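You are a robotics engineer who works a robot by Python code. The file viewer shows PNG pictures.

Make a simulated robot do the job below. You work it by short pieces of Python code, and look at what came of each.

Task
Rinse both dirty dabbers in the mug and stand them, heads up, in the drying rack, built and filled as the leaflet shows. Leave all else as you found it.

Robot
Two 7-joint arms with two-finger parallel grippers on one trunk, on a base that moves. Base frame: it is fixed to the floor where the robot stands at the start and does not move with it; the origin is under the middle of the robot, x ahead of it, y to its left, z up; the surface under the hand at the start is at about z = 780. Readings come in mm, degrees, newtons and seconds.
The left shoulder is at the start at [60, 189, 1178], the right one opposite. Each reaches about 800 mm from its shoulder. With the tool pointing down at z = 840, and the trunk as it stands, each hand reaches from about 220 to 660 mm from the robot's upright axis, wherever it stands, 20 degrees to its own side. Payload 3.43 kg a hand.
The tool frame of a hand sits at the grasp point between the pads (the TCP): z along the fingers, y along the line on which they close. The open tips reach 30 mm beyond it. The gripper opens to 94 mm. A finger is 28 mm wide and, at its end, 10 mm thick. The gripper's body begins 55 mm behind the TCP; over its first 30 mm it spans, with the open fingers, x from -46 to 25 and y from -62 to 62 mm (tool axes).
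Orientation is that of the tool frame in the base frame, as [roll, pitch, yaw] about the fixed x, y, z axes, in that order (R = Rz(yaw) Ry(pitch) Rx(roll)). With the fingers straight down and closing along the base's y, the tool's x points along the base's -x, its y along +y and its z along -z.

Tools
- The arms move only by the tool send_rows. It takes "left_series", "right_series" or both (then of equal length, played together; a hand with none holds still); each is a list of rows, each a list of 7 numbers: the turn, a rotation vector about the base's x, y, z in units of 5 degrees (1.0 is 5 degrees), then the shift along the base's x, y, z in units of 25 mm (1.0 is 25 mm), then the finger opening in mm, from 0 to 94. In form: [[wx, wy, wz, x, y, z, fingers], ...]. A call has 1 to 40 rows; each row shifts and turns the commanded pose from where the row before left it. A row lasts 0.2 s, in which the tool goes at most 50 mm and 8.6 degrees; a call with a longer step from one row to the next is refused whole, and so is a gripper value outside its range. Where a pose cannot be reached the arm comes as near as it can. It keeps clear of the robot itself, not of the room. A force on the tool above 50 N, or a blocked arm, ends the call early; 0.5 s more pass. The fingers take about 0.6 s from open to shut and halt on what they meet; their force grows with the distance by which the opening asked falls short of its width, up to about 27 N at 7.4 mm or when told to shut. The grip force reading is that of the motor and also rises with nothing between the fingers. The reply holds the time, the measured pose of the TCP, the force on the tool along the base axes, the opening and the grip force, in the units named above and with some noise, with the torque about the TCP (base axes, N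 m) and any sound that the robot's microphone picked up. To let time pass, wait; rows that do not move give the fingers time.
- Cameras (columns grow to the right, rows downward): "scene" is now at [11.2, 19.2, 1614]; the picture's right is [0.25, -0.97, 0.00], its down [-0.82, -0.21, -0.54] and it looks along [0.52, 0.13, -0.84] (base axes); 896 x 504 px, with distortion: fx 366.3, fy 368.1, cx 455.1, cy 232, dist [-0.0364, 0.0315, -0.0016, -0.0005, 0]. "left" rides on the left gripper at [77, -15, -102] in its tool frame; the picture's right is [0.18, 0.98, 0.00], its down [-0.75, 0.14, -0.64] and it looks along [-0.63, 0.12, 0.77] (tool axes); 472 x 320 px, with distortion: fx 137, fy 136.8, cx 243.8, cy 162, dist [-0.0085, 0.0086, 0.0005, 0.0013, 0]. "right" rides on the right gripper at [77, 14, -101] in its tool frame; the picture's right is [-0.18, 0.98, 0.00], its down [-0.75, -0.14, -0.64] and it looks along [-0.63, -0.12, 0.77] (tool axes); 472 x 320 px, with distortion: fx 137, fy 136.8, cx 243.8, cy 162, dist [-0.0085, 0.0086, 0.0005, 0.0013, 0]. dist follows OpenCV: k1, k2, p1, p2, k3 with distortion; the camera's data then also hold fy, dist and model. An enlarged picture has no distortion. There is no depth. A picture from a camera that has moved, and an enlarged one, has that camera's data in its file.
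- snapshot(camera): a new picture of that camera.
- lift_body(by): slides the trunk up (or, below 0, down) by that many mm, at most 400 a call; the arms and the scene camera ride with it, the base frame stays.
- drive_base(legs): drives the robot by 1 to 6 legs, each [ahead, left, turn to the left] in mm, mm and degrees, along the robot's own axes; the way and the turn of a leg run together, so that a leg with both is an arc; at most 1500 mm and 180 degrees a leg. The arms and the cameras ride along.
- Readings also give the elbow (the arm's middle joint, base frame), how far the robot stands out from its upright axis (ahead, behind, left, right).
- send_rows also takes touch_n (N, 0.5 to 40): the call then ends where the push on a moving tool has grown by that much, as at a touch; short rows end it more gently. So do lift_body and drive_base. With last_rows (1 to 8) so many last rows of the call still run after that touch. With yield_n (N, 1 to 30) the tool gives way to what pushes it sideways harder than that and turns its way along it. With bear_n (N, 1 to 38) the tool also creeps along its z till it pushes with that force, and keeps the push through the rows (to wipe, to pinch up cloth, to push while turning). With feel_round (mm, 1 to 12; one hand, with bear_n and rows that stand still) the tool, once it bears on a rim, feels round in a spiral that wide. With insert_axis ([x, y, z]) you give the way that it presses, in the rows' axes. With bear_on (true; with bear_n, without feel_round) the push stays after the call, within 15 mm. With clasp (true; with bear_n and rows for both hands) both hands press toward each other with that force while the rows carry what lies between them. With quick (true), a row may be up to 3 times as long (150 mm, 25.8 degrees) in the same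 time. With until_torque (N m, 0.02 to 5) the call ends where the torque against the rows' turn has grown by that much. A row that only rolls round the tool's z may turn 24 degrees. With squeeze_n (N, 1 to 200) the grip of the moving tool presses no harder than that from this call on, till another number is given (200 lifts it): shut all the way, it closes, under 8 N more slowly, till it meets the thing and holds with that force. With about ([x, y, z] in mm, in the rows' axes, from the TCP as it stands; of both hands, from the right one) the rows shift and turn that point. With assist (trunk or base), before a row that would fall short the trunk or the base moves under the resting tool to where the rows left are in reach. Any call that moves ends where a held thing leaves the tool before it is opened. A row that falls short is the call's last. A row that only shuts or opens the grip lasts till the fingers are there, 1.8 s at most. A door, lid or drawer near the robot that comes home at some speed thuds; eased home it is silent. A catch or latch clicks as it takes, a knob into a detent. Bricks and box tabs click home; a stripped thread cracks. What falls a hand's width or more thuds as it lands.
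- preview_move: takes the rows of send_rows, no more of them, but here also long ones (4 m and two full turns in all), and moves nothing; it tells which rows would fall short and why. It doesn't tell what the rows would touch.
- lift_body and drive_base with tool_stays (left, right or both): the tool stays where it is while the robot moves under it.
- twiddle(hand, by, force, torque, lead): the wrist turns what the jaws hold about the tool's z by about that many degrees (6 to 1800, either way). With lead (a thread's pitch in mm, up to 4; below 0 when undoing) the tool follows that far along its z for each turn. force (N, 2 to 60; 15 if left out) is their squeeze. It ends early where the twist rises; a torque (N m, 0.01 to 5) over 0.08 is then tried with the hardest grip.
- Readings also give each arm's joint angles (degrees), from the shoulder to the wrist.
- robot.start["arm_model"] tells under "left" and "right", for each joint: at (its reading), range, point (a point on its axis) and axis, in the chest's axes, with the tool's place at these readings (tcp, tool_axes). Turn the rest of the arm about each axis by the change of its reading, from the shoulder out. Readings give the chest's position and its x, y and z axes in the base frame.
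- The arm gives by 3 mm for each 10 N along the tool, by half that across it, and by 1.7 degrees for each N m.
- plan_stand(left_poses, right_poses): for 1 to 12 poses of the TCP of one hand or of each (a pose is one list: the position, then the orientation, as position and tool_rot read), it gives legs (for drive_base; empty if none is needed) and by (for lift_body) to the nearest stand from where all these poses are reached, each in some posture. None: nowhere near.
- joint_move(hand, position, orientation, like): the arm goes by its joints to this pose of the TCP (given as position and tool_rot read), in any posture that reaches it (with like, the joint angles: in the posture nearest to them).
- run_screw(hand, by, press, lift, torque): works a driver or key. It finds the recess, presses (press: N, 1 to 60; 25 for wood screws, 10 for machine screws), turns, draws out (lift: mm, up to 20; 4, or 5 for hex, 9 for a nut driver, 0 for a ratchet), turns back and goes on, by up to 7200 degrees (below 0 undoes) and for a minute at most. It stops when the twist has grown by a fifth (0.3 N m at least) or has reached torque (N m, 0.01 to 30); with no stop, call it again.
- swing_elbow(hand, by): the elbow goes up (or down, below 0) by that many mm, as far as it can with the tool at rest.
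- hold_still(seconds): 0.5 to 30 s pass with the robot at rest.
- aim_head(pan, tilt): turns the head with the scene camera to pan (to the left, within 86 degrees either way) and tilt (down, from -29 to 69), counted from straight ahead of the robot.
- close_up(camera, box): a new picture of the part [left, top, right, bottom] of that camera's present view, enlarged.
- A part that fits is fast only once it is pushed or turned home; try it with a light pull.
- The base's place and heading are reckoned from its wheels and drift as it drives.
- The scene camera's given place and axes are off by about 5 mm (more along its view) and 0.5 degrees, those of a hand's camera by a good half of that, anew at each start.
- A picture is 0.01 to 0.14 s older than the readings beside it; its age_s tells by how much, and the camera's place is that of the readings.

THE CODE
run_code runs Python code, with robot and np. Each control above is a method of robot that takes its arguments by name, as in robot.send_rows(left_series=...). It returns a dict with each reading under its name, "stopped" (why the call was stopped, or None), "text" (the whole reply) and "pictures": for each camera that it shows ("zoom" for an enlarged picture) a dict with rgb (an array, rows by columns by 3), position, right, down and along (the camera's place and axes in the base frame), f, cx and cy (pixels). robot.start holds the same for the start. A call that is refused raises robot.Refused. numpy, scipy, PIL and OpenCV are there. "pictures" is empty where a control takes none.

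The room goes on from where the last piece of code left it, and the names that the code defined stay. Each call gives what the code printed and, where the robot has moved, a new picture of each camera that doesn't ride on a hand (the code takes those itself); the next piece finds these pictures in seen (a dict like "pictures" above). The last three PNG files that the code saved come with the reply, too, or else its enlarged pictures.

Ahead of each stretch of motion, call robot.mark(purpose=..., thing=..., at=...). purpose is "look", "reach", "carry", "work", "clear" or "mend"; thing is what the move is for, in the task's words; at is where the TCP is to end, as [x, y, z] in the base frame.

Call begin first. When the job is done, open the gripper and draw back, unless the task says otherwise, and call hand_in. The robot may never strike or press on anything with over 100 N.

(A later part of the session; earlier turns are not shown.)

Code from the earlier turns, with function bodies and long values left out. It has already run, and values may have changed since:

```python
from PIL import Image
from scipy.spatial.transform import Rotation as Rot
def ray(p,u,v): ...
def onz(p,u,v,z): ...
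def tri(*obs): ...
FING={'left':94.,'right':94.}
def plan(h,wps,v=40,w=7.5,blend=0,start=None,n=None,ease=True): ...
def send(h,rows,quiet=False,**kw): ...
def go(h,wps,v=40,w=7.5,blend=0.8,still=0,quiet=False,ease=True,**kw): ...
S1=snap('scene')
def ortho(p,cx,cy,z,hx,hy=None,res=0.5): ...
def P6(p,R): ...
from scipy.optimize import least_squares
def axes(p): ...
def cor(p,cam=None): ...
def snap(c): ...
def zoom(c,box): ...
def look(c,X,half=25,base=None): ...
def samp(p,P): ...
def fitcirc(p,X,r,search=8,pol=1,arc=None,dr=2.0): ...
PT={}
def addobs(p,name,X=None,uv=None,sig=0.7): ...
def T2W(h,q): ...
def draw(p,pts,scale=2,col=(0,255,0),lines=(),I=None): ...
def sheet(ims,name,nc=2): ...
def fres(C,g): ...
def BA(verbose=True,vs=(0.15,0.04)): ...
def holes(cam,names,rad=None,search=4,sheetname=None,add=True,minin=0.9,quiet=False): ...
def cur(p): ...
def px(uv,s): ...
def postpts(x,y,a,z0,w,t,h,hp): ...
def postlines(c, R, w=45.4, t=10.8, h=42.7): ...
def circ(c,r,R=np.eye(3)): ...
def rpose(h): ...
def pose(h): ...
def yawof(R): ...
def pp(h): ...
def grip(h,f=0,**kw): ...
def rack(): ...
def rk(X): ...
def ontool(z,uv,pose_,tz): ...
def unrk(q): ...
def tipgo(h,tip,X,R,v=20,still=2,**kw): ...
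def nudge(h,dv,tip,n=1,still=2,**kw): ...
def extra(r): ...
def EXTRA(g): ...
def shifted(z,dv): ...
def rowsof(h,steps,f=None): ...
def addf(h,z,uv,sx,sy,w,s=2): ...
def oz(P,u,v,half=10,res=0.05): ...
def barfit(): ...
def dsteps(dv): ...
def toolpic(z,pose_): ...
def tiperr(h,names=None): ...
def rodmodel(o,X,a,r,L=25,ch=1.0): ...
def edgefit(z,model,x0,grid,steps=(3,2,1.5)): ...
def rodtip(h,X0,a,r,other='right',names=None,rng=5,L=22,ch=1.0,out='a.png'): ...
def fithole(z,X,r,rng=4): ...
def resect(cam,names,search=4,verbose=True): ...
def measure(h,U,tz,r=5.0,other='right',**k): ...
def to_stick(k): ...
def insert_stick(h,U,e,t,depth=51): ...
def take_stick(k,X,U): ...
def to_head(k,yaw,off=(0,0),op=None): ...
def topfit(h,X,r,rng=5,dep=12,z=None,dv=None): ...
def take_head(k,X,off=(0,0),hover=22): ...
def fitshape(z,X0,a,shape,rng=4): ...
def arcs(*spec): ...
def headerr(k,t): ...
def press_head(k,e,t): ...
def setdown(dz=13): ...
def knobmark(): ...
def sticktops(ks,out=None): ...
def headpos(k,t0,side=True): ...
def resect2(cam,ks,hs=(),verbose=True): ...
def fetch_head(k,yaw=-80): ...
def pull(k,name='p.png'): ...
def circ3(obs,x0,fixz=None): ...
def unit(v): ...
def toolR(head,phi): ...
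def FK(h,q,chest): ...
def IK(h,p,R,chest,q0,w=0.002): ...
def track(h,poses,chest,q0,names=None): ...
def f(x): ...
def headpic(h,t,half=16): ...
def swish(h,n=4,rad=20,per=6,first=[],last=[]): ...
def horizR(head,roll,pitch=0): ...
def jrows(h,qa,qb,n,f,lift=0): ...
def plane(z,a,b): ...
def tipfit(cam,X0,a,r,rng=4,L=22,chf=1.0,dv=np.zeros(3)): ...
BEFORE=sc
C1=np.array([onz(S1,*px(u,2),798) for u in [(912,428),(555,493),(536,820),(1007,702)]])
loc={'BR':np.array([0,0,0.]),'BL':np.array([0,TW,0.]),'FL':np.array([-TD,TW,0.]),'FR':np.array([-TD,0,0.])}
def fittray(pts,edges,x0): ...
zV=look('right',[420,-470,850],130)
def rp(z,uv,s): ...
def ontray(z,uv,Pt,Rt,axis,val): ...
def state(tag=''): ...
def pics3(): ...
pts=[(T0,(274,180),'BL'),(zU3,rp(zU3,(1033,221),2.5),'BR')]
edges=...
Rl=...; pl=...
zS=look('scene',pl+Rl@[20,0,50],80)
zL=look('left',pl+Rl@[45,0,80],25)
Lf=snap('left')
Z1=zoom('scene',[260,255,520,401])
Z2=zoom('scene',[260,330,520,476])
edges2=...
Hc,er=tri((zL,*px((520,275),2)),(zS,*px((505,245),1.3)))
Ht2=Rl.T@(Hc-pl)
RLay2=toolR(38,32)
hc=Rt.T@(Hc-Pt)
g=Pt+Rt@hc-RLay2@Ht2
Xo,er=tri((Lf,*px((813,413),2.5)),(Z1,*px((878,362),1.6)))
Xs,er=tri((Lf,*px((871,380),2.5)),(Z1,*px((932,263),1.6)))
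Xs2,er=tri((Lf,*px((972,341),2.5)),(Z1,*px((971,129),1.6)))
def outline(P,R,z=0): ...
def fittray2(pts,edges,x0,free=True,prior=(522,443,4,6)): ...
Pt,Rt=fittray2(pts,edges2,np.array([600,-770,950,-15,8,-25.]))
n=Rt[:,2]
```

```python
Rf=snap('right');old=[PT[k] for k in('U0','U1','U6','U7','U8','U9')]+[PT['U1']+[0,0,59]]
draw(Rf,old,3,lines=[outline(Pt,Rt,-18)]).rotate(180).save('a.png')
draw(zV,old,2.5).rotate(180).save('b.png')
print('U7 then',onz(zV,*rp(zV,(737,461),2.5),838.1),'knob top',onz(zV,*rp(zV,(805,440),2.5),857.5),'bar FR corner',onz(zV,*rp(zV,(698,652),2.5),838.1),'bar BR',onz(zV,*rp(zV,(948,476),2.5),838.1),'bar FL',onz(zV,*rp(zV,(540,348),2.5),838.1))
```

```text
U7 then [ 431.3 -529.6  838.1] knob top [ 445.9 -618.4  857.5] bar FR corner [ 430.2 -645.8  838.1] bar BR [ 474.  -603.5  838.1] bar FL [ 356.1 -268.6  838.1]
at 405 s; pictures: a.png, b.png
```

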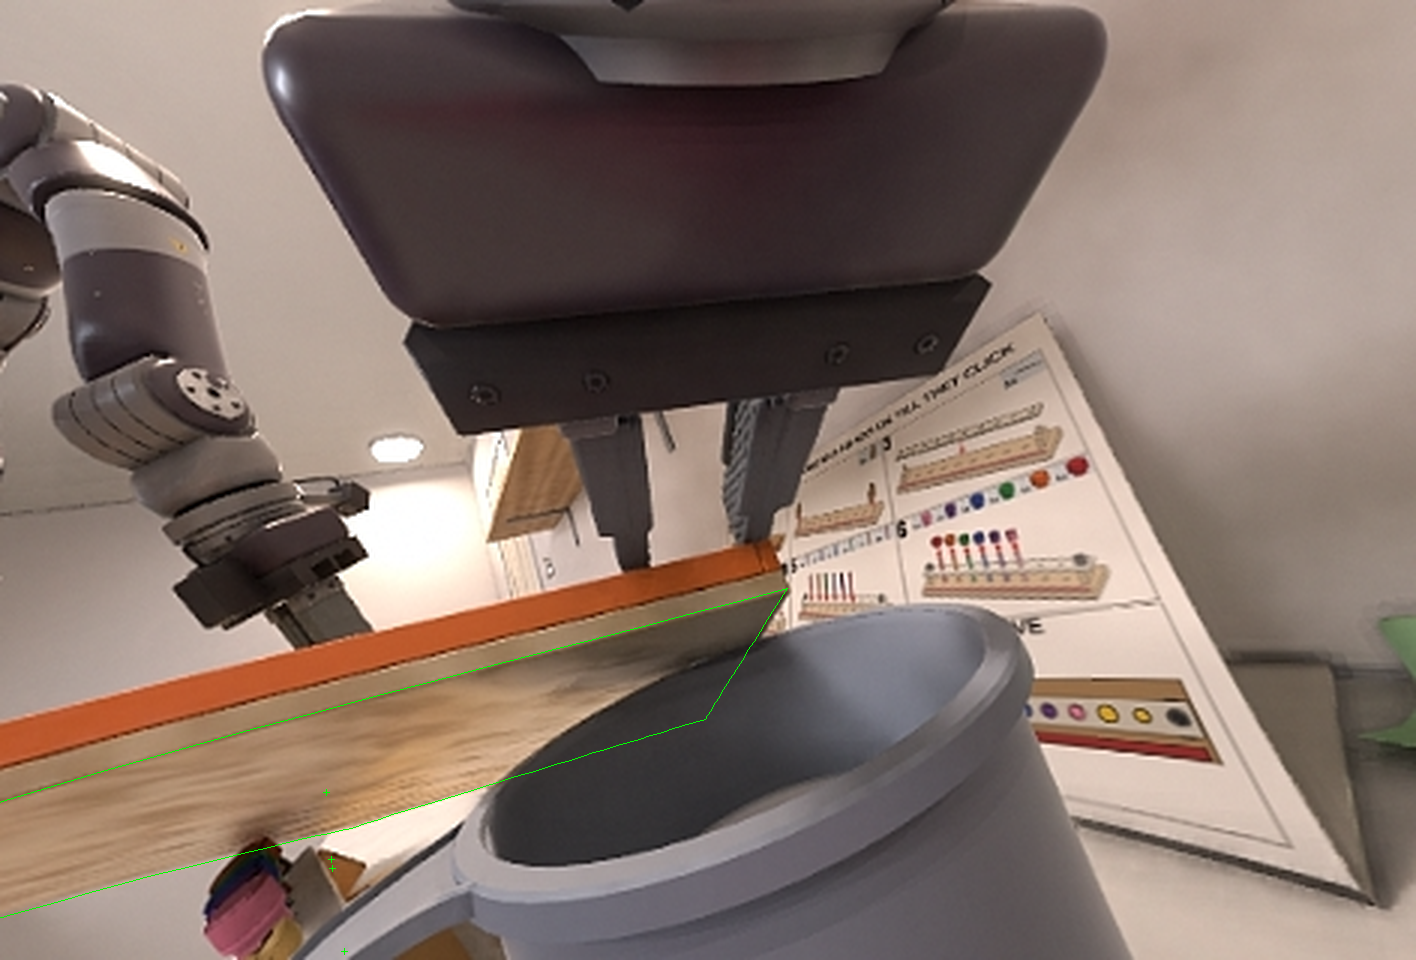

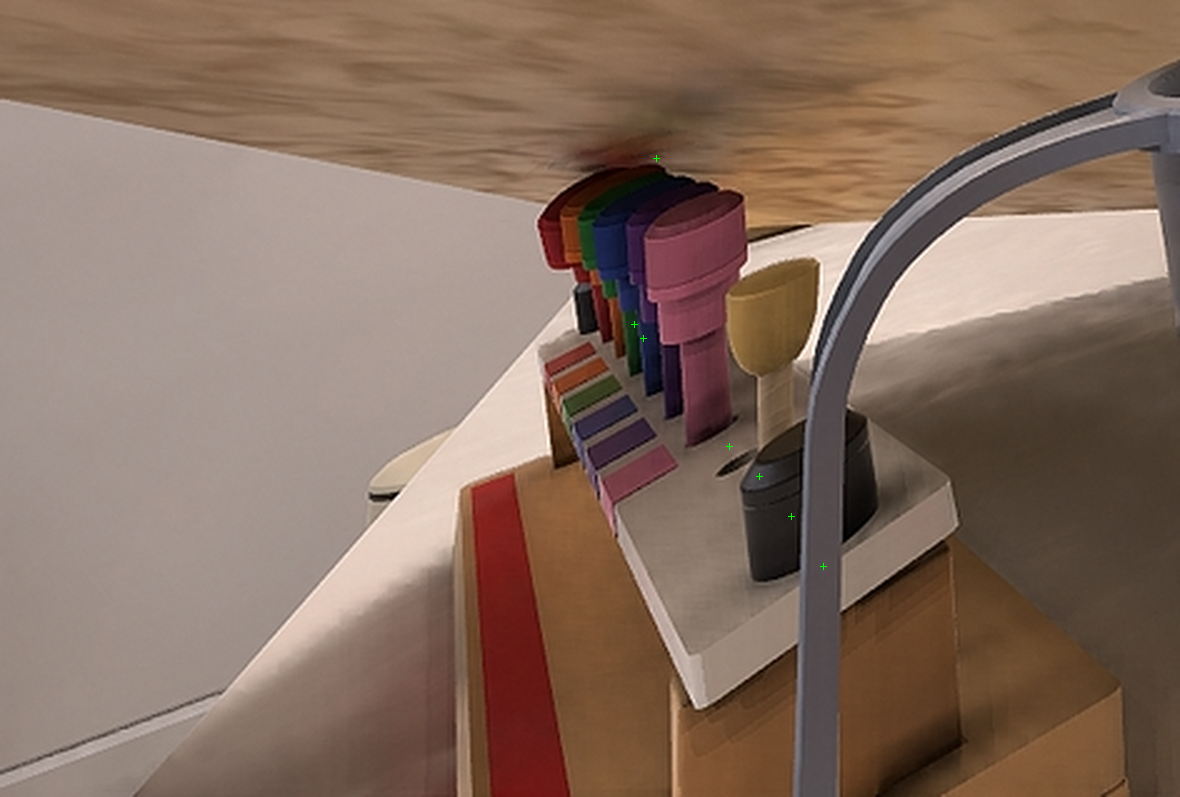

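```python
zW=zoom('right',[310,0,420,74.5]);draw(zW,old,3).rotate(180).save('a.png')
I=Image.open('a.png');I=Image.fromarray(np.clip(np.array(I).astype(float)*1.7,0,255).astype('uint8'));I.save('a.png')
print(zW['position'],zV['position'])
print({k:PT[k] for k in PT if k[0] in 'BUP'})
```

```text
[ 488.2 -879.8  950. ] [ 444.8 -984.3  940.3]
{'B1': array([ 393. , -314.7,  800.2]), 'B2': array([ 400.1, -354.1,  800.2]), 'B3': array([ 407.2, -393.4,  800.2]), 'B4': array([ 414.3, -432.8,  800.2]), 'B5': array([ 421.4, -472.2,  800.2]), 'B6': array([ 428.5, -511.5,  800.2]), 'B7': array([ 435.5, -550.9,  800.2]), 'B8': array([ 442.6, -590.3,  800.2]), 'PL': array([ 385.5, -277. ,  849.1]), 'PR': array([ 449.4, -628.2,  849.1]), 'U0': array([ 386.4, -277.3,  838.1]), 'U1': array([ 392.8, -314.8,  838.1]), 'U2': array([ 399.9, -354. ,  838.1]), 'U3': array([ 407.1, -393.4,  838.1]), 'U4': array([ 414.3, -432.8,  838.1]), 'U5': array([ 421.5, -472.1,  838.1]), 'U6': array([ 428.6, -511.5,  838.1]), 'U7': array([ 436.4, -549.3,  838.1]), 'U8': array([ 443.6, -588.8,  838.1]), 'U9': array([ 449.5, -627.7,  838.1])}
at 405 s; pictures: a.png
```

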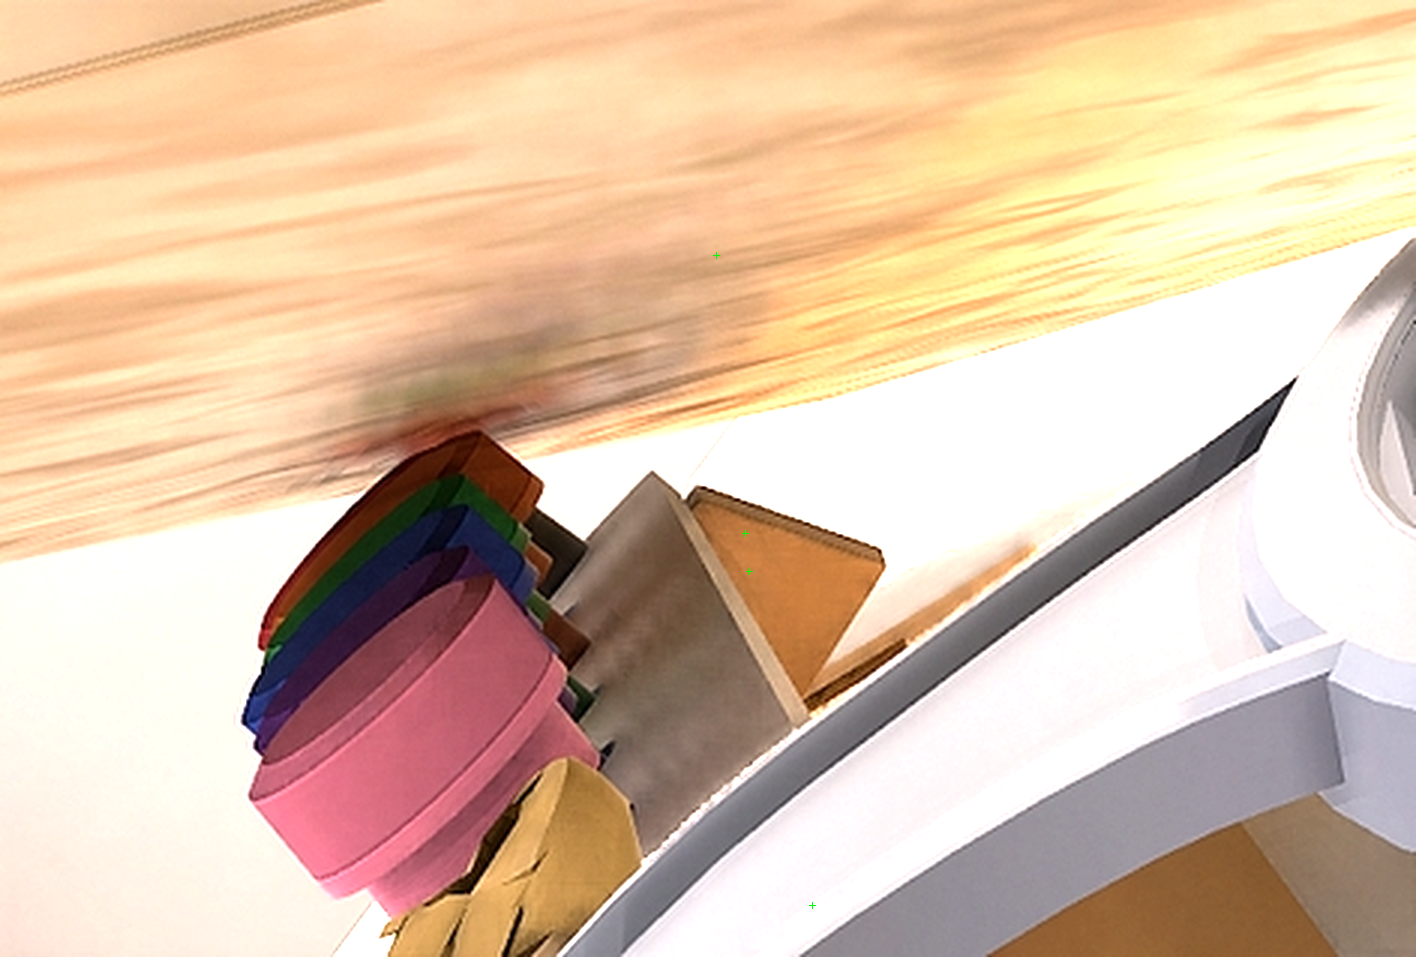

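```python
pr,Rr=pose('right');RV=horizR(86,180,35)
wp=[(pr-Rr[:,2]*55+n*8,Rr,32),([470,-850,1010],horizR(75,180,28),32),([385,-825,975],RV,32),([378,-812,930],RV,32)]
rows=plan('right',wp,30,6,0.8);t=robot.preview_move(right_series=rows)['text'];print(len(rows),t)
if 'every row' in t:
    robot.mark(purpose='mend',thing='see how the rack stands under the tray before lifting it',at=[378.,-812.,930.])
    r=send('right',rows)
    Rf=snap('right');draw(Rf,old,3).rotate(180).save('a.png')
    zW=look('right',[[430,-600,830],[380,-300,860]],60);draw(zW,[],3).rotate(180).save('b.png')
    zX=look('right',[370,-320,835],65);draw(zX,[],3).rotate(180).save('c.png')
```

```text
11 every row is in reach
t 408.2 stopped: None
  right [377.1, -812.6, 931.0] [-179.8, 55.0, -94.0] F [0.0, 1.0, 0.2] T [0.02, -0.02, 0.02] w 32.3 g 0.0 J [54.1, 56.6, 34.9, 83.2, -141.2, -59.0, 3.9]
  > right joints allow a turn about the tool's z of: [170.0, -180.0]
at 409 s; pictures: scene, a.png, b.png, c.png
```

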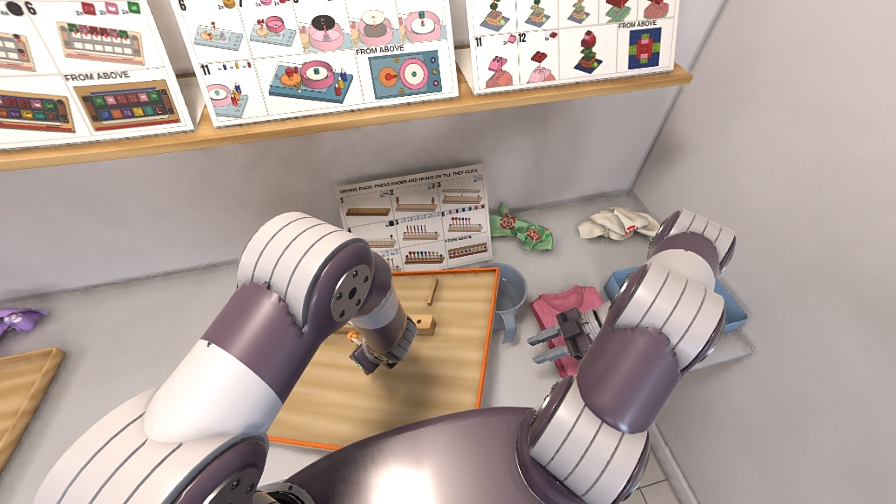

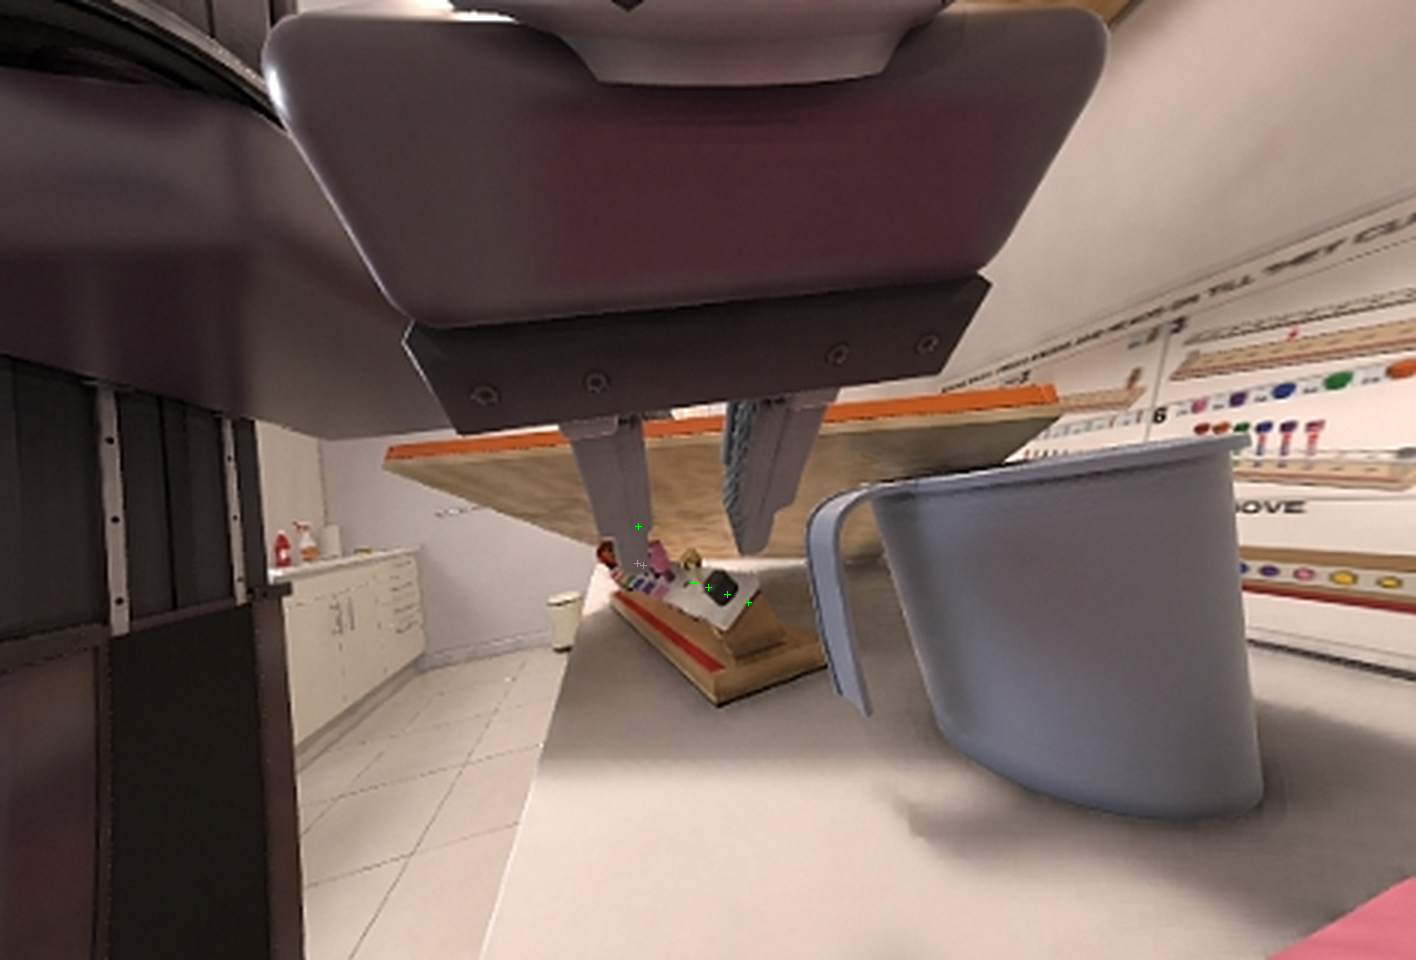

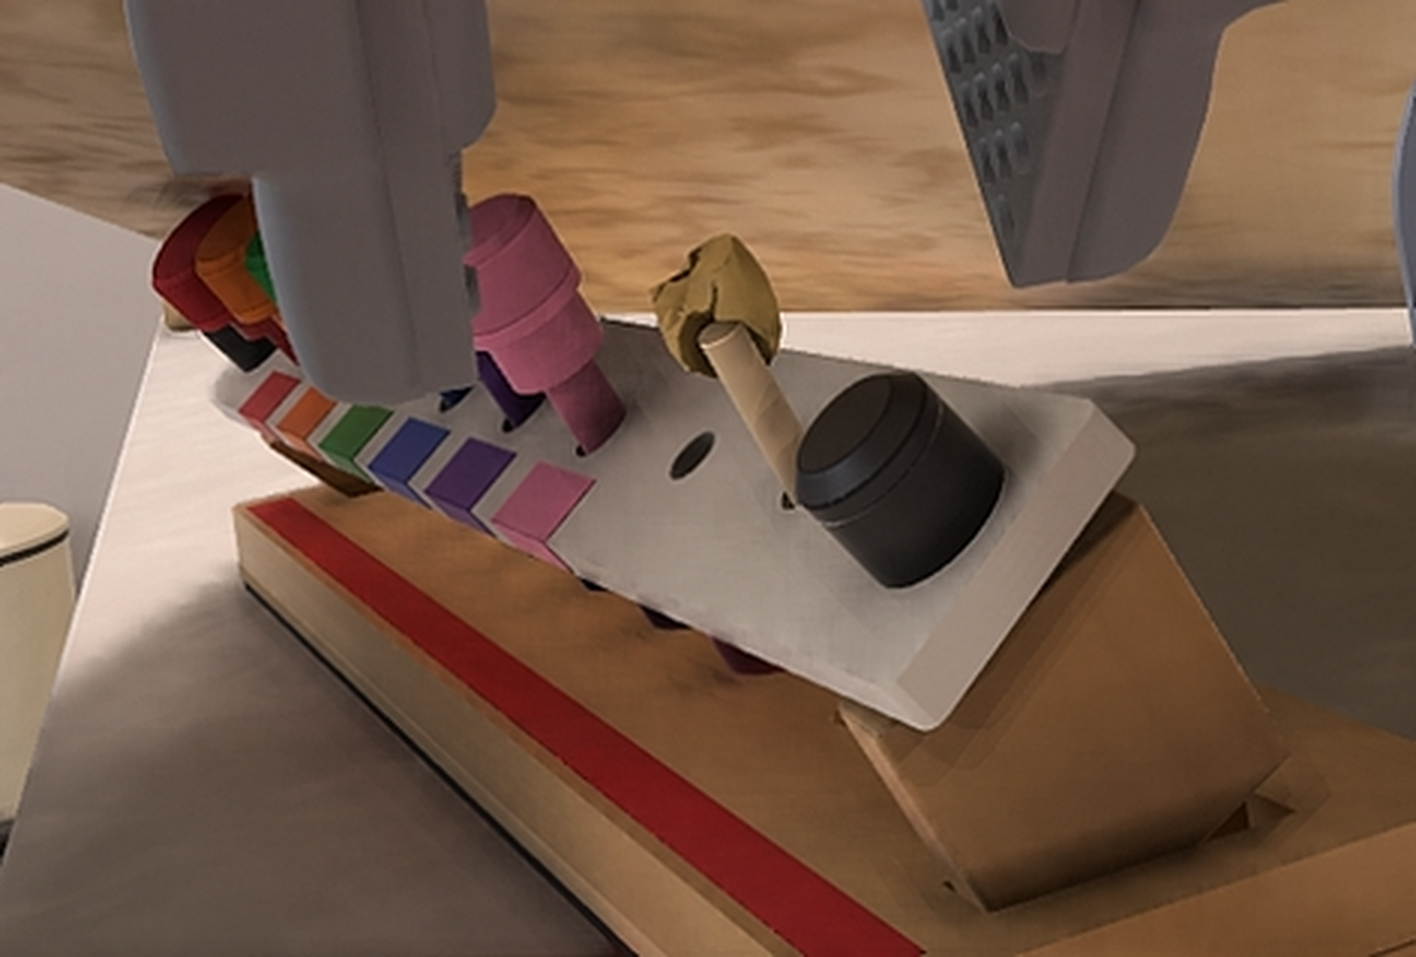

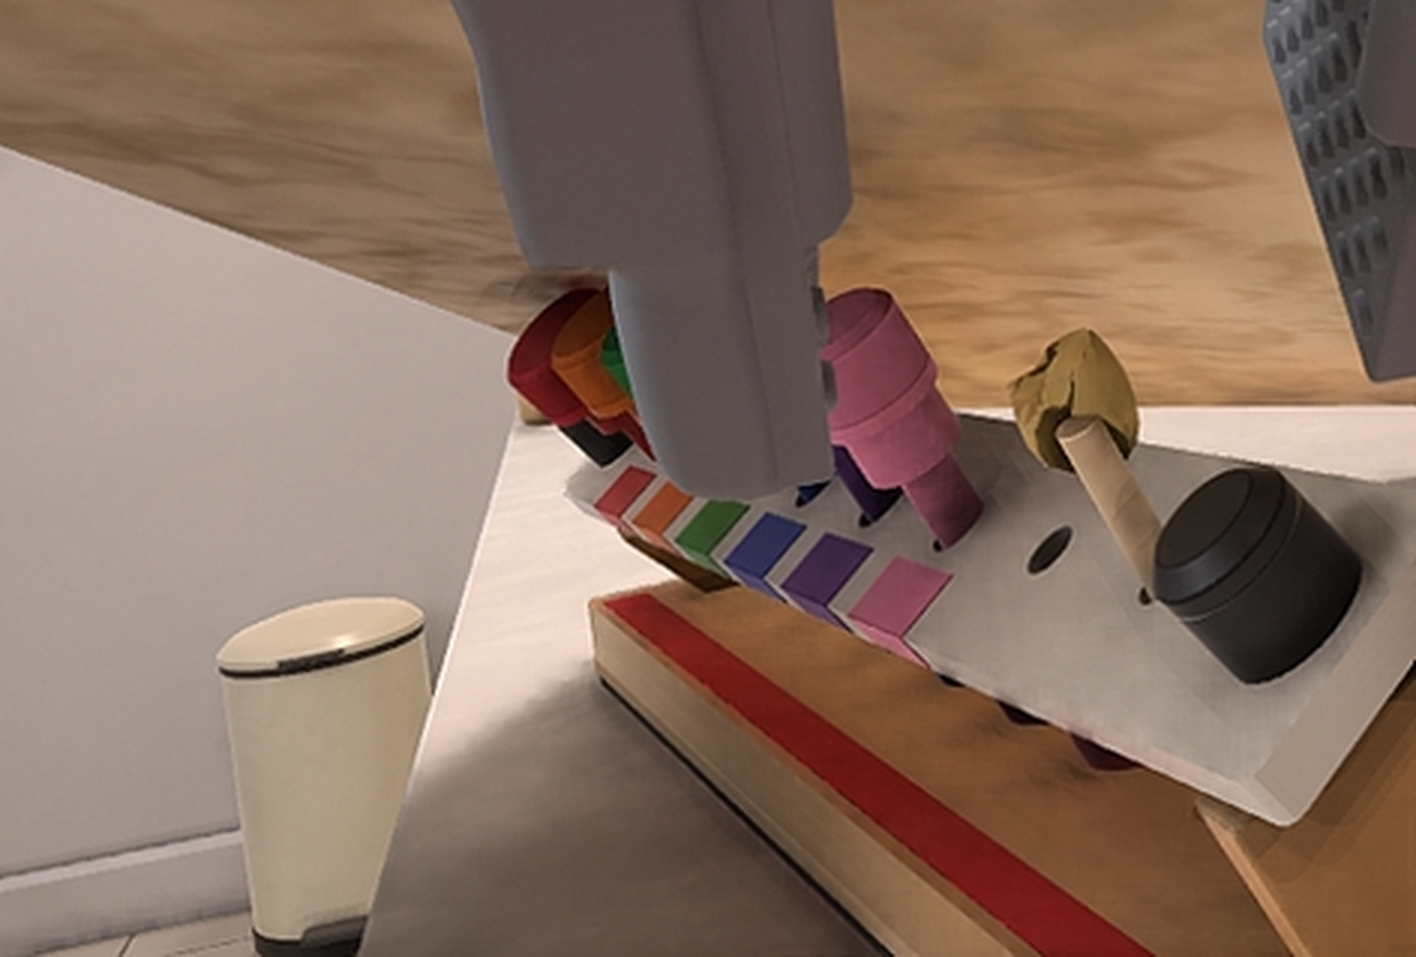

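```python
# sizes of bar and base from a picture before the mishap
zz=[k for k in ('zS_','Zg','Zm5','zk2','zk1','Zt0','S2','zRr') if k in globals()]
ax10=np.array([-np.sin(np.radians(10.2)),np.cos(np.radians(10.2)),0]);ac=np.array([ax10[1],-ax10[0],0])
R0=np.stack([ac,ax10,[0,0,1]],1);O0=PT['U9'].copy()
for nm,uv,z in(('bar FL',(608,857),838.1),('bar BL',(603,818),838.1),('base FL',(626,888),800.2),('base FR',(943,746),800.2),('base BL',(607,803),800.2)):
    print(nm,R0.T@(onz(BEFORE,*px(uv,2),z)-O0))
zY=look('right',[440,-640,800],60);draw(zY,[],3).rotate(180).save('a.png')
sheet([draw(globals()[k],[],.7 if globals()[k]['rgb'].shape[1]>600 else 1.3) for k in zz[:6]],'b.png',3)
print(zz)
```

```text
bar FL [-20.5 375.4  -0. ]
bar BL [ 22.  373.9  -0. ]
base FL [-47.3 371.9 -37.9]
base FR [-48.6 -16.9 -37.9]
base BL [ 51.7 376.3 -37.9]
['zS_', 'Zg', 'Zm5', 'zk2', 'zk1', 'Zt0', 'S2', 'zRr']
at 409 s; pictures: a.png, b.png
```

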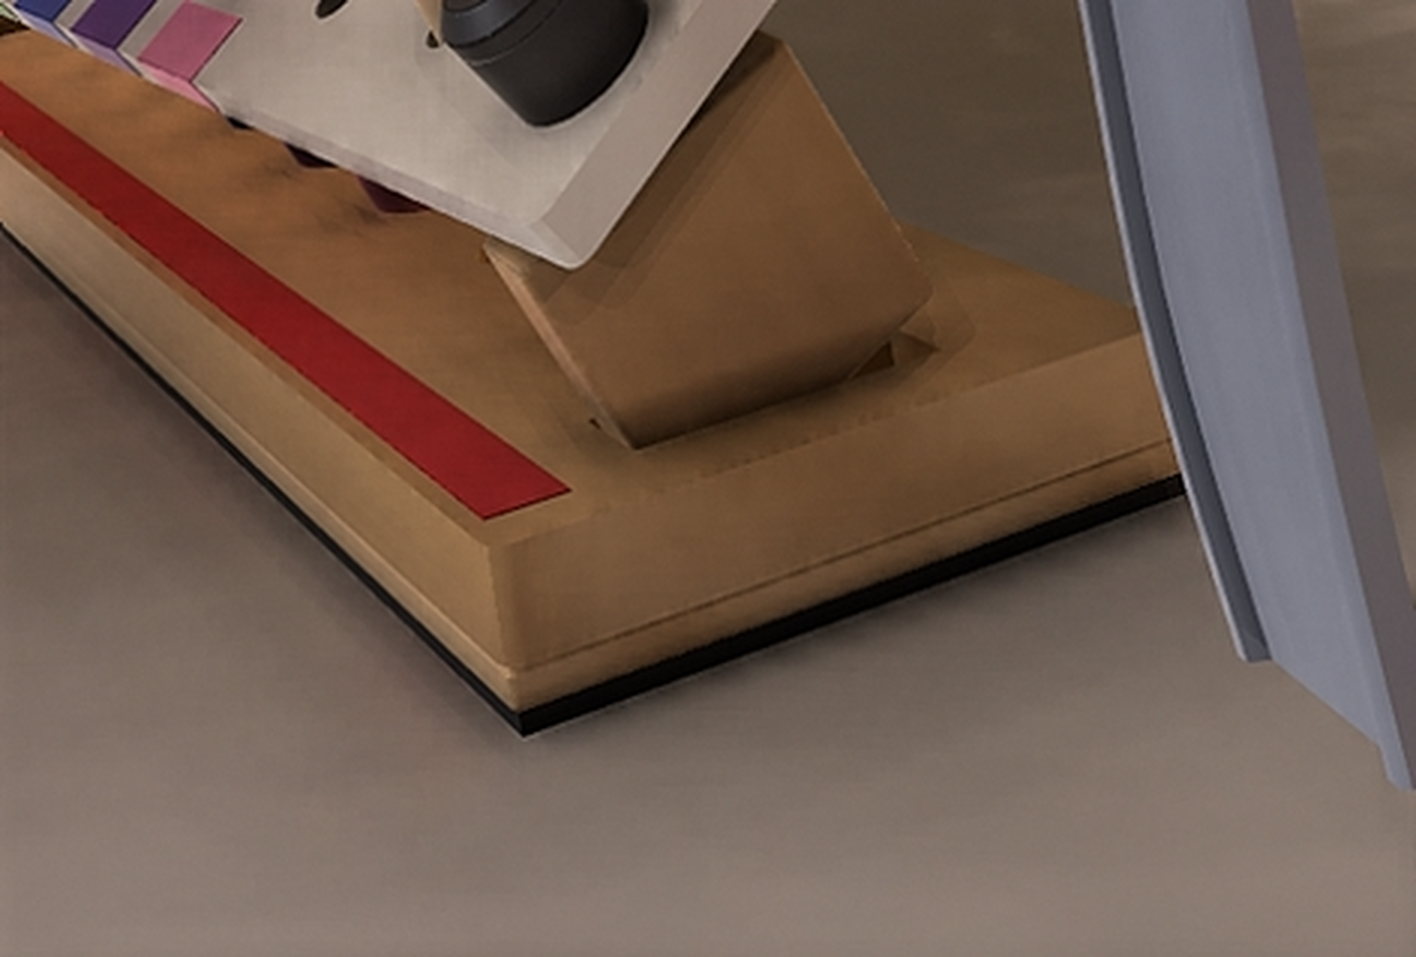

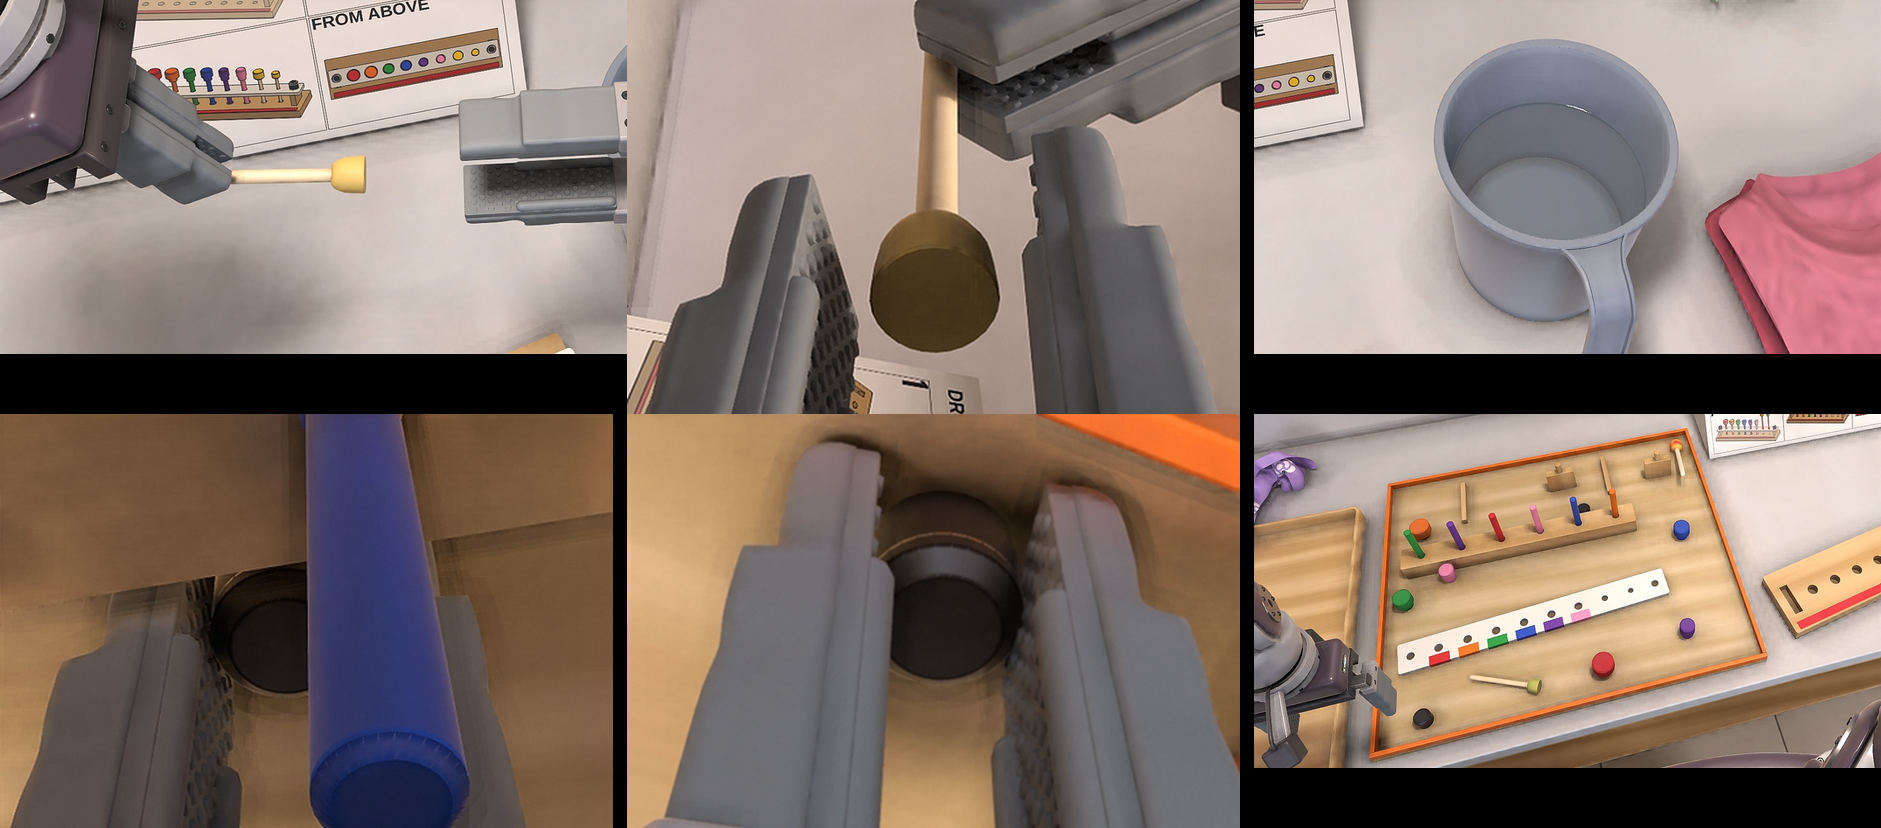

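```python
def fitpose(obs,x0,Rb,w=None):
    def f(x):
        R=Rb@Rot.from_euler('xyz',x[3:],degrees=True).as_matrix();r=[]
        for z,uv,X in obs:
            o,d=ray(z,*uv);v=x[:3]+R@np.array(X,float)-o;r+=list(v-d*(v@d))
        r=np.array(r)
        return np.r_[r,w*(x-x0)] if w is not None else r
    s=least_squares(f,x0,loss='soft_l1');print('fit',s.x,'res',np.linalg.norm(s.fun[:3*len(obs)].reshape(-1,3),axis=1));return s.x[:3],Rb@Rot.from_euler('xyz',s.x[3:],degrees=True).as_matrix()
LU=lambda k,dz=0:R0.T@(PT[k]-O0)+[0,0,dz]
obs=[(zW,rp(zW,(692,455),3),LU('U7')),(zW,rp(zW,(601,432),3),LU('U6')),(zW,rp(zW,(868,428),3),LU('U9',19.4)),(zW,rp(zW,(897,682),3),[-21.5,-18,0]),(zW,rp(zW,(1090,400),3),[21.5,-18,0]),(zW,rp(zW,(212,395),3),[-21.5,374.5,0]),(zW,rp(zW,(490,243),3),LU('U6',59))]
Pb,Rb=fitpose(obs,np.r_[O0,0,-20,0],R0)
obs2=[(zW,rp(zW,(234,507),3),[-49,374,20]),(zW,rp(zW,(243,590),3),[-48,373,0]),(zY,rp(zY,(495,546),3),[-49,-17,20]),(zY,rp(zY,(525,736),3),[-48,-16,0])]
Pc,Rc=fitpose(obs2,np.r_[O0[:2],780.2,0,0,0],R0,w=np.array([0,0,3,3,3,0]))
print('bar in base frame: right',Rc.T@(Pb-Pc),'left',Rc.T@(Pb+Rb@LU('U0')-Pc),Rot.from_matrix(Rc.T@Rb).as_euler('xyz',degrees=True))
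print('red top',Pb+Rb@LU('U1',59),Rt.T@(Pb+Rb@LU('U1',59)-Pt))
M=[Pb+Rb@LU(k,59) for k in('U1','U2','U3','U4','U5','U6')]+[Pb+Rb@LU(k,-50.5) for k in('U1','U2','U3','U4','U5','U6','U8')]
draw(zW,M,3).rotate(180).save('a.png')
for k in('U1','U3','U6','U8'): print(k,'foot',Rc.T@(Pb+Rb@LU(k,-50.5)-Pc),'hole',LU(k)[:2])
```

```text
fit [ 439.3 -600.8  840.4   -0.2  -35.2    3.7] res [ 2.4  2.9  2.9  1.9  3.2  0.2 16.4]
fit [ 450.7 -631.3  780.2    0.     0.1    0.3] res [1.2 1.1 1.2 0.9]
bar in base frame: right [-5.7 32.1 60.2] left [-26.5 387.5  58.9] [ -0.2 -35.2   3.5]
red top [ 330.  -300.   887.4] [-423.2  339.2  -14.9]
U1 foot [  4.5 351.2  17.6] hole [ -0.4 318.1]
U3 foot [  9.3 271.4  18. ] hole [ -0.3 238.1]
U6 foot [ 16.5 151.6  18.5] hole [  0.  118.1]
U8 foot [21.9 73.  19.4] hole [ 1.  39.3]
at 409 s; pictures: a.png
```

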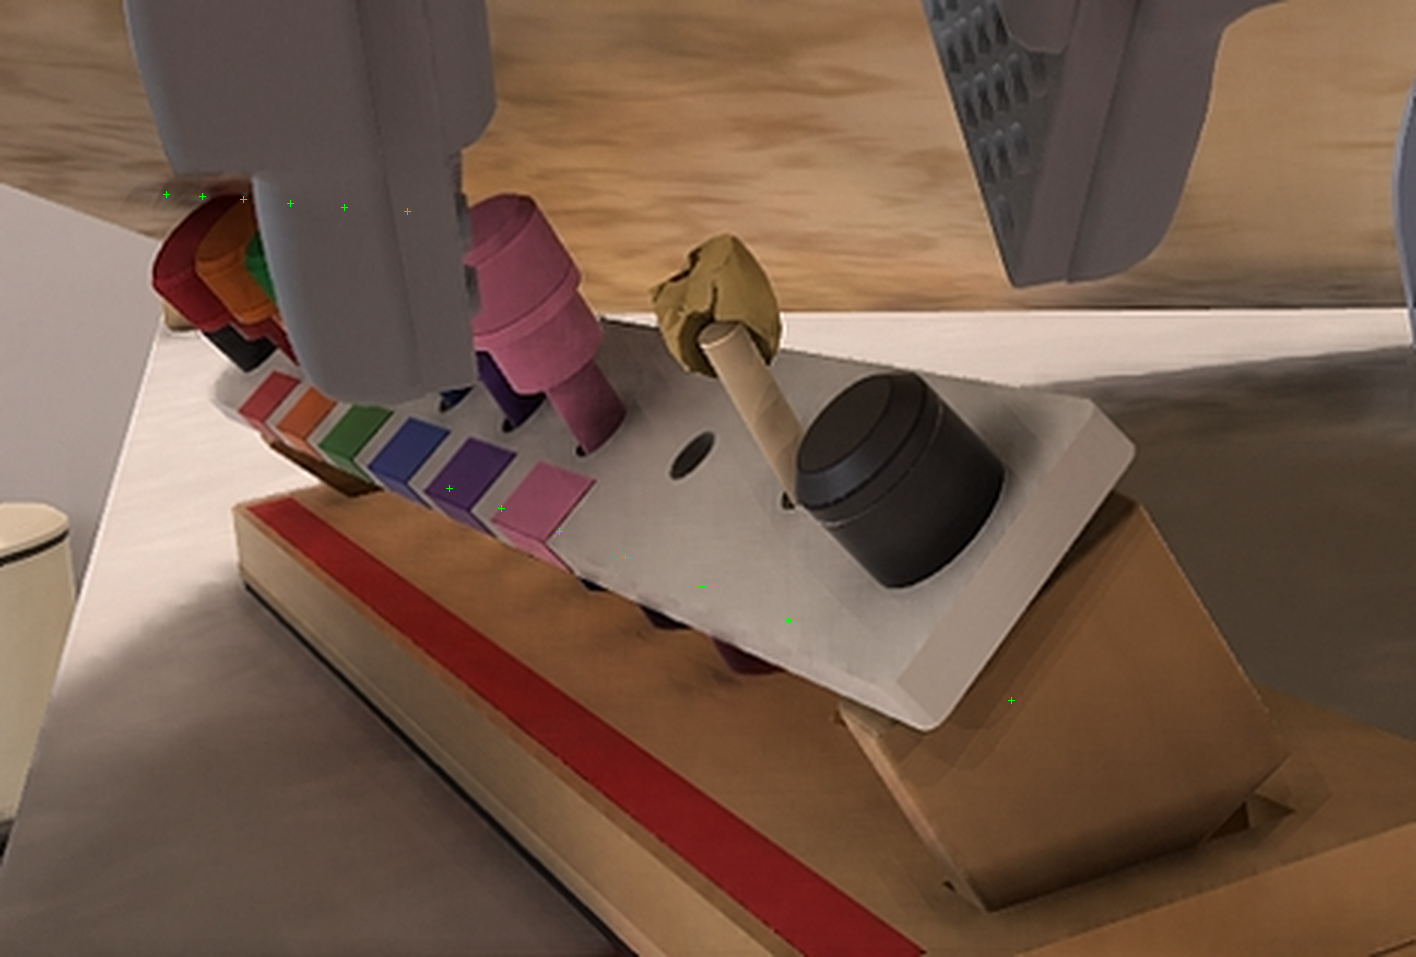

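```python
def sect(z,uv,y): return ontray(z,rp(z,uv,3),Pc,Rc,1,y)
print('right post face (y=-6): top front',sect(zW,(852,722),-6),'top rear',sect(zW,(1140,505),-6),'bottom rear',sect(zW,(1288,758),-6),'front at base',sect(zW,(985,908),-6),'chamfer end',sect(zW,(1205,838),-6))
print('slot rear end',ontray(zW,rp(zW,(1293,808),3),Pc,Rc,2,20),'slot front',ontray(zW,rp(zW,(985,910),3),Pc,Rc,2,20),ontray(zW,rp(zW,(945,884),3),Pc,Rc,2,20))
print('bar end top',sect(zW,(897,682),-17),sect(zW,(1090,400),-17),'bottom',sect(zW,(935,730),-17),sect(zW,(1137,450),-17))
print('knob top',sect(zW,(868,428),0),'knob base',sect(zW,(940,520),0))
print('U8',sect(zW,(805,490),39.3),'dabber handle top',sect(zW,(720,335),39.3),'foam',sect(zW,(720,300),39.3))
print('U7',sect(zW,(692,455),79.5))
print('pink: hole',sect(zW,(601,432),118),'top',sect(zW,(490,243),118),'foot seen',sect(zW,(750,665),118))
print('red: top',sect(zW,(190,240),318),'head underside',sect(zW,(232,315),318))
print('left knob base',sect(zW,(262,352),356),'bar FL',sect(zW,(212,395),374),'left post front edge',sect(zW,(268,447),350),sect(zW,(352,495),350))
for nm,uv,y in(('red',(278,372),328),('orange',(312,391),288),('green',(362,405),248),('blue',(410,419),208),('purple',(472,437),168),('pink',(540,462),128)): print(nm,'patch',sect(zW,uv,y+3))
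```

```text
right post face (y=-6): top front [-38.4  -6.   49.2] top rear [ 6.4 -6.  65.9] bottom rear [22.2 -6.  29.2] front at base [-24.5  -6.   22.8] chamfer end [ 8.  -6.  22.7]
slot rear end [25.9  0.8 20. ] slot front [-21.8   0.1  20. ] [-21.8  11.3  20. ]
bar end top [-36.4 -17.   56. ] [ -4.5 -17.   83. ] bottom [-32.5 -17.   49.3] [  1.  -17.   75.6]
knob top [-27.6   0.   82.4] knob base [-19.5   0.   68.9]
U8 [-21.5  39.3  67.5] dabber handle top [-30.9  39.3  91.6] foam [-30.1  39.3  96.4]
U7 [-23.4  79.5  67.7]
pink: hole [-25.6 118.   67.1] top [-40.3 118.  102.5] foot seen [ -4.9 118.   22.1]
red: top [-58.9 318.   96.5] head underside [-51.3 318.   76.7]
left knob base [-38.4 356.   61.6] bar FL [-49.8 374.   50.8] left post front edge [-41.3 350.   38.3] [-21.5 350.   21.6]
red patch [-39.6 331.   59.1]
orange patch [-39.8 291.   58.6]
green patch [-37.2 251.   59.2]
blue patch [-36.4 211.   60.7]
purple patch [-34.5 171.   61.5]
pink patch [-33.4 131.   61.8]
at 409 s; pictures: none, as the robot has not moved
```

```python
pl,Rl=pose('left');RLay2=toolR(42,26);hc=Rt.T@(Hc-Pt);hc[2]=-12.5+16.5;hc[0]-=22
g=Pt+Rt@hc-RLay2@Ht2;print(g,Rt.T@(g-Pt),'finger corner',Rt.T@(g+RLay2@[-14,0,30]-Pt),'body',Rt.T@(g+RLay2@[-46,0,-55]-Pt))
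robot.mark(purpose='mend',thing='lay the large dabber on the tray',at=[float(x) for x in g])
r=go('left',[(g+n*12,RLay2),(g,RLay2)],v=8,w=3,touch_n=1.5)
pl,Rl=pose('left')
draw(look('left',pl+Rl@[30,0,60],50),[],2).save('a.png');draw(look('scene',pl+Rl@[20,0,50],80),[],1.3).save('b.png')
```

```text
[ 403.2 -456.4  956.3] [-299.3  208.2   30.8] finger corner [-295.4  218.7   -0.4] body [-328.   142.9   37.6]
t 411.3 stopped: None
  left [403.8, -455.2, 953.8] [-179.9, -25.7, 41.9] F [0.5, -0.3, -0.6] T [-0.02, 0.02, -0.02] w 6.4 g 27.2 J [-46.4, 23.1, 55.9, 98.9, -88.5, 25.6, -4.6]
  > left joints allow a turn about the tool's z of: [190.0, -210.0]
at 413 s; pictures: scene, a.png, b.png
```

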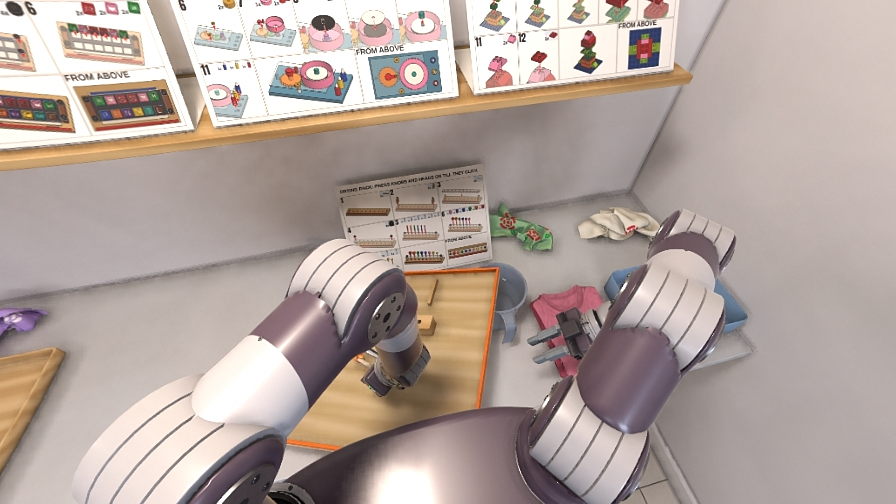

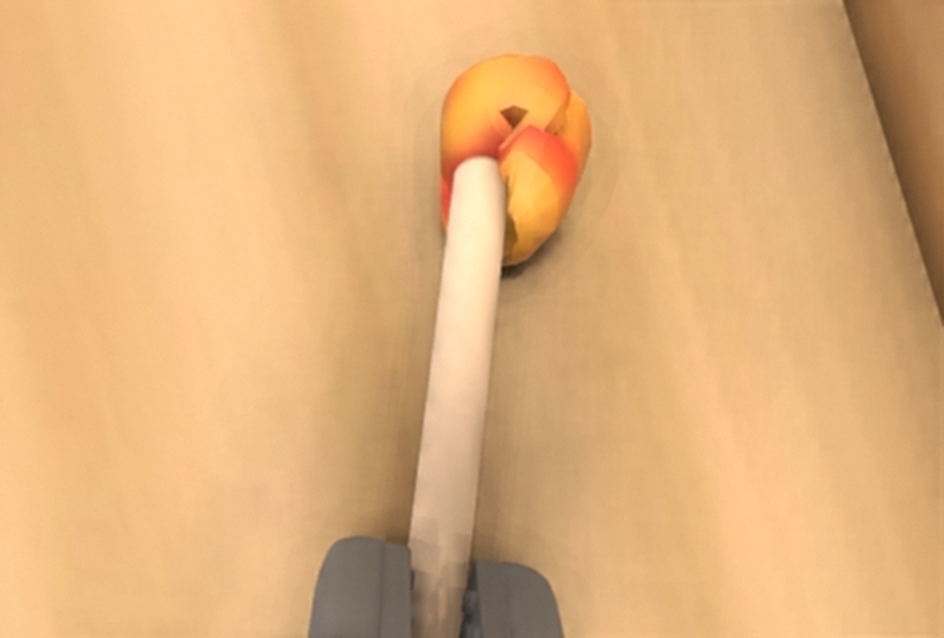

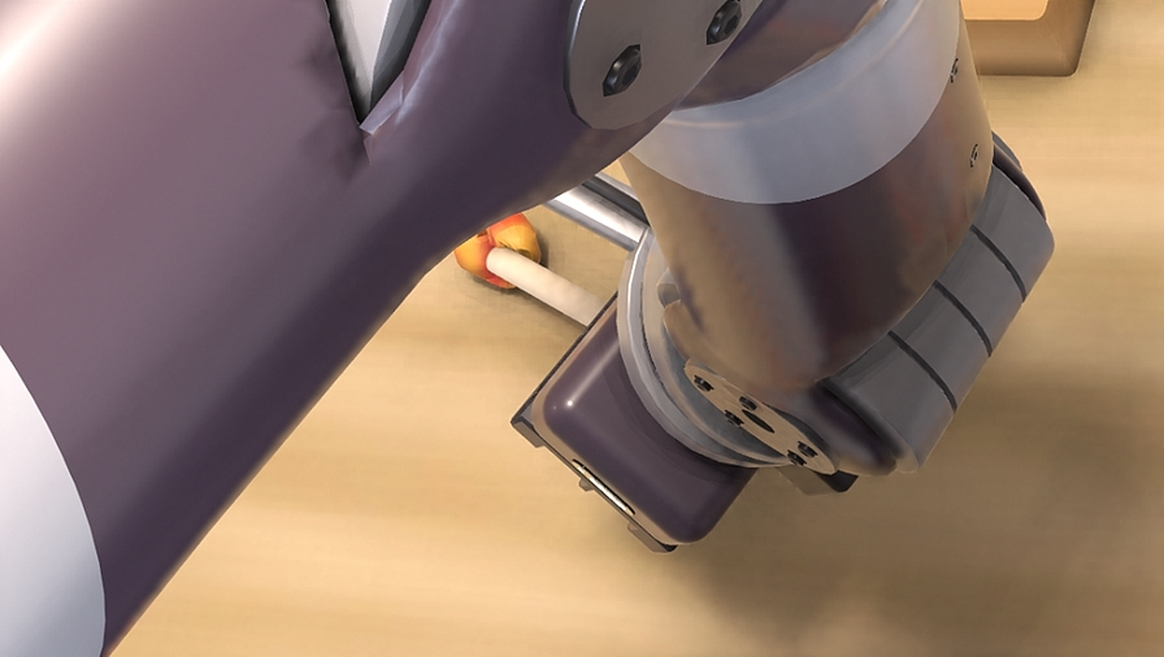

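```python
TW,TD=loc['BL'][1],-loc['FR'][0]
RG=Rt@np.array([[-1,0,0],[0,1,0],[0,0,-1.]]).T
gL=Pt+Rt@[-222,TW-3,20.5];gR=Pt+Rt@[-222,3,20.5];print(gL,gR,RG)
wp=[(pl+n*45-Rl[:,2]*10,Rl,24),([500,-330,985],toolR(100,5),28),(gL+n*55,RG,30)]
FING['left']=24;rows=plan('left',wp,35,7.5,.8);t=robot.preview_move(left_series=rows)['text'];print(len(rows),t)
qR=np.array(r['right_joint angles']);ch=np.array(r['chest position'])
for like in([-15,45,10,120,0,10,40],[-15,45,10,120,-90,-20,130]):
    q,e=IK('right',gR+n*60,RG,ch,np.array(like,float));print(np.round(q),e)
if 'every row' in t:
    robot.mark(purpose='mend',thing='let go of the dabber; left hand to the left rim of the tray',at=[float(x) for x in gL])
    r=grip('left',24);r=send('left',rows)
    Lf=snap('left');draw(Lf,[gL-n*20.5],3,lines=[outline(Pt,Rt)[i:i+30] for i in (0,30,60,90)]).save('a.png')
    Z1=zoom('scene',[260,255,520,401]);draw(Z1,[],1.6,lines=[outline(Pt,Rt)]).save('b.png')
    draw(look('right',[[430,-600,830],[380,-300,860]],60),[],2).rotate(180).save('c.png')
```

```text
[ 587.6 -214.7  843.5] [ 394.3 -671.5  999.7] [[-0.9  0.4 -0.2]
 [ 0.4  0.9 -0.2]
 [ 0.1 -0.3 -0.9]]
20 left hand would fall short: row 20 (row 20: joint 6 at its end (1 is at the shoulder); short by 8.0 mm and 2.0 degrees; no clear posture reaches the last pose from here; it does with the base 100.0 mm ahead and 0.0 to the left; it does with the tool turned by [13.0, -6.0, -2.0] degrees about the base axes; with assist the robot looks for a place from which the rows are in reach)
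[-17.  33.   6. 126. -17.  33.  56.] 7.752634918375589e-05
[-17.  36.   1. 129. -17.  32.  57.] 0.00029368839942683683
at 413 s; pictures: scene
```

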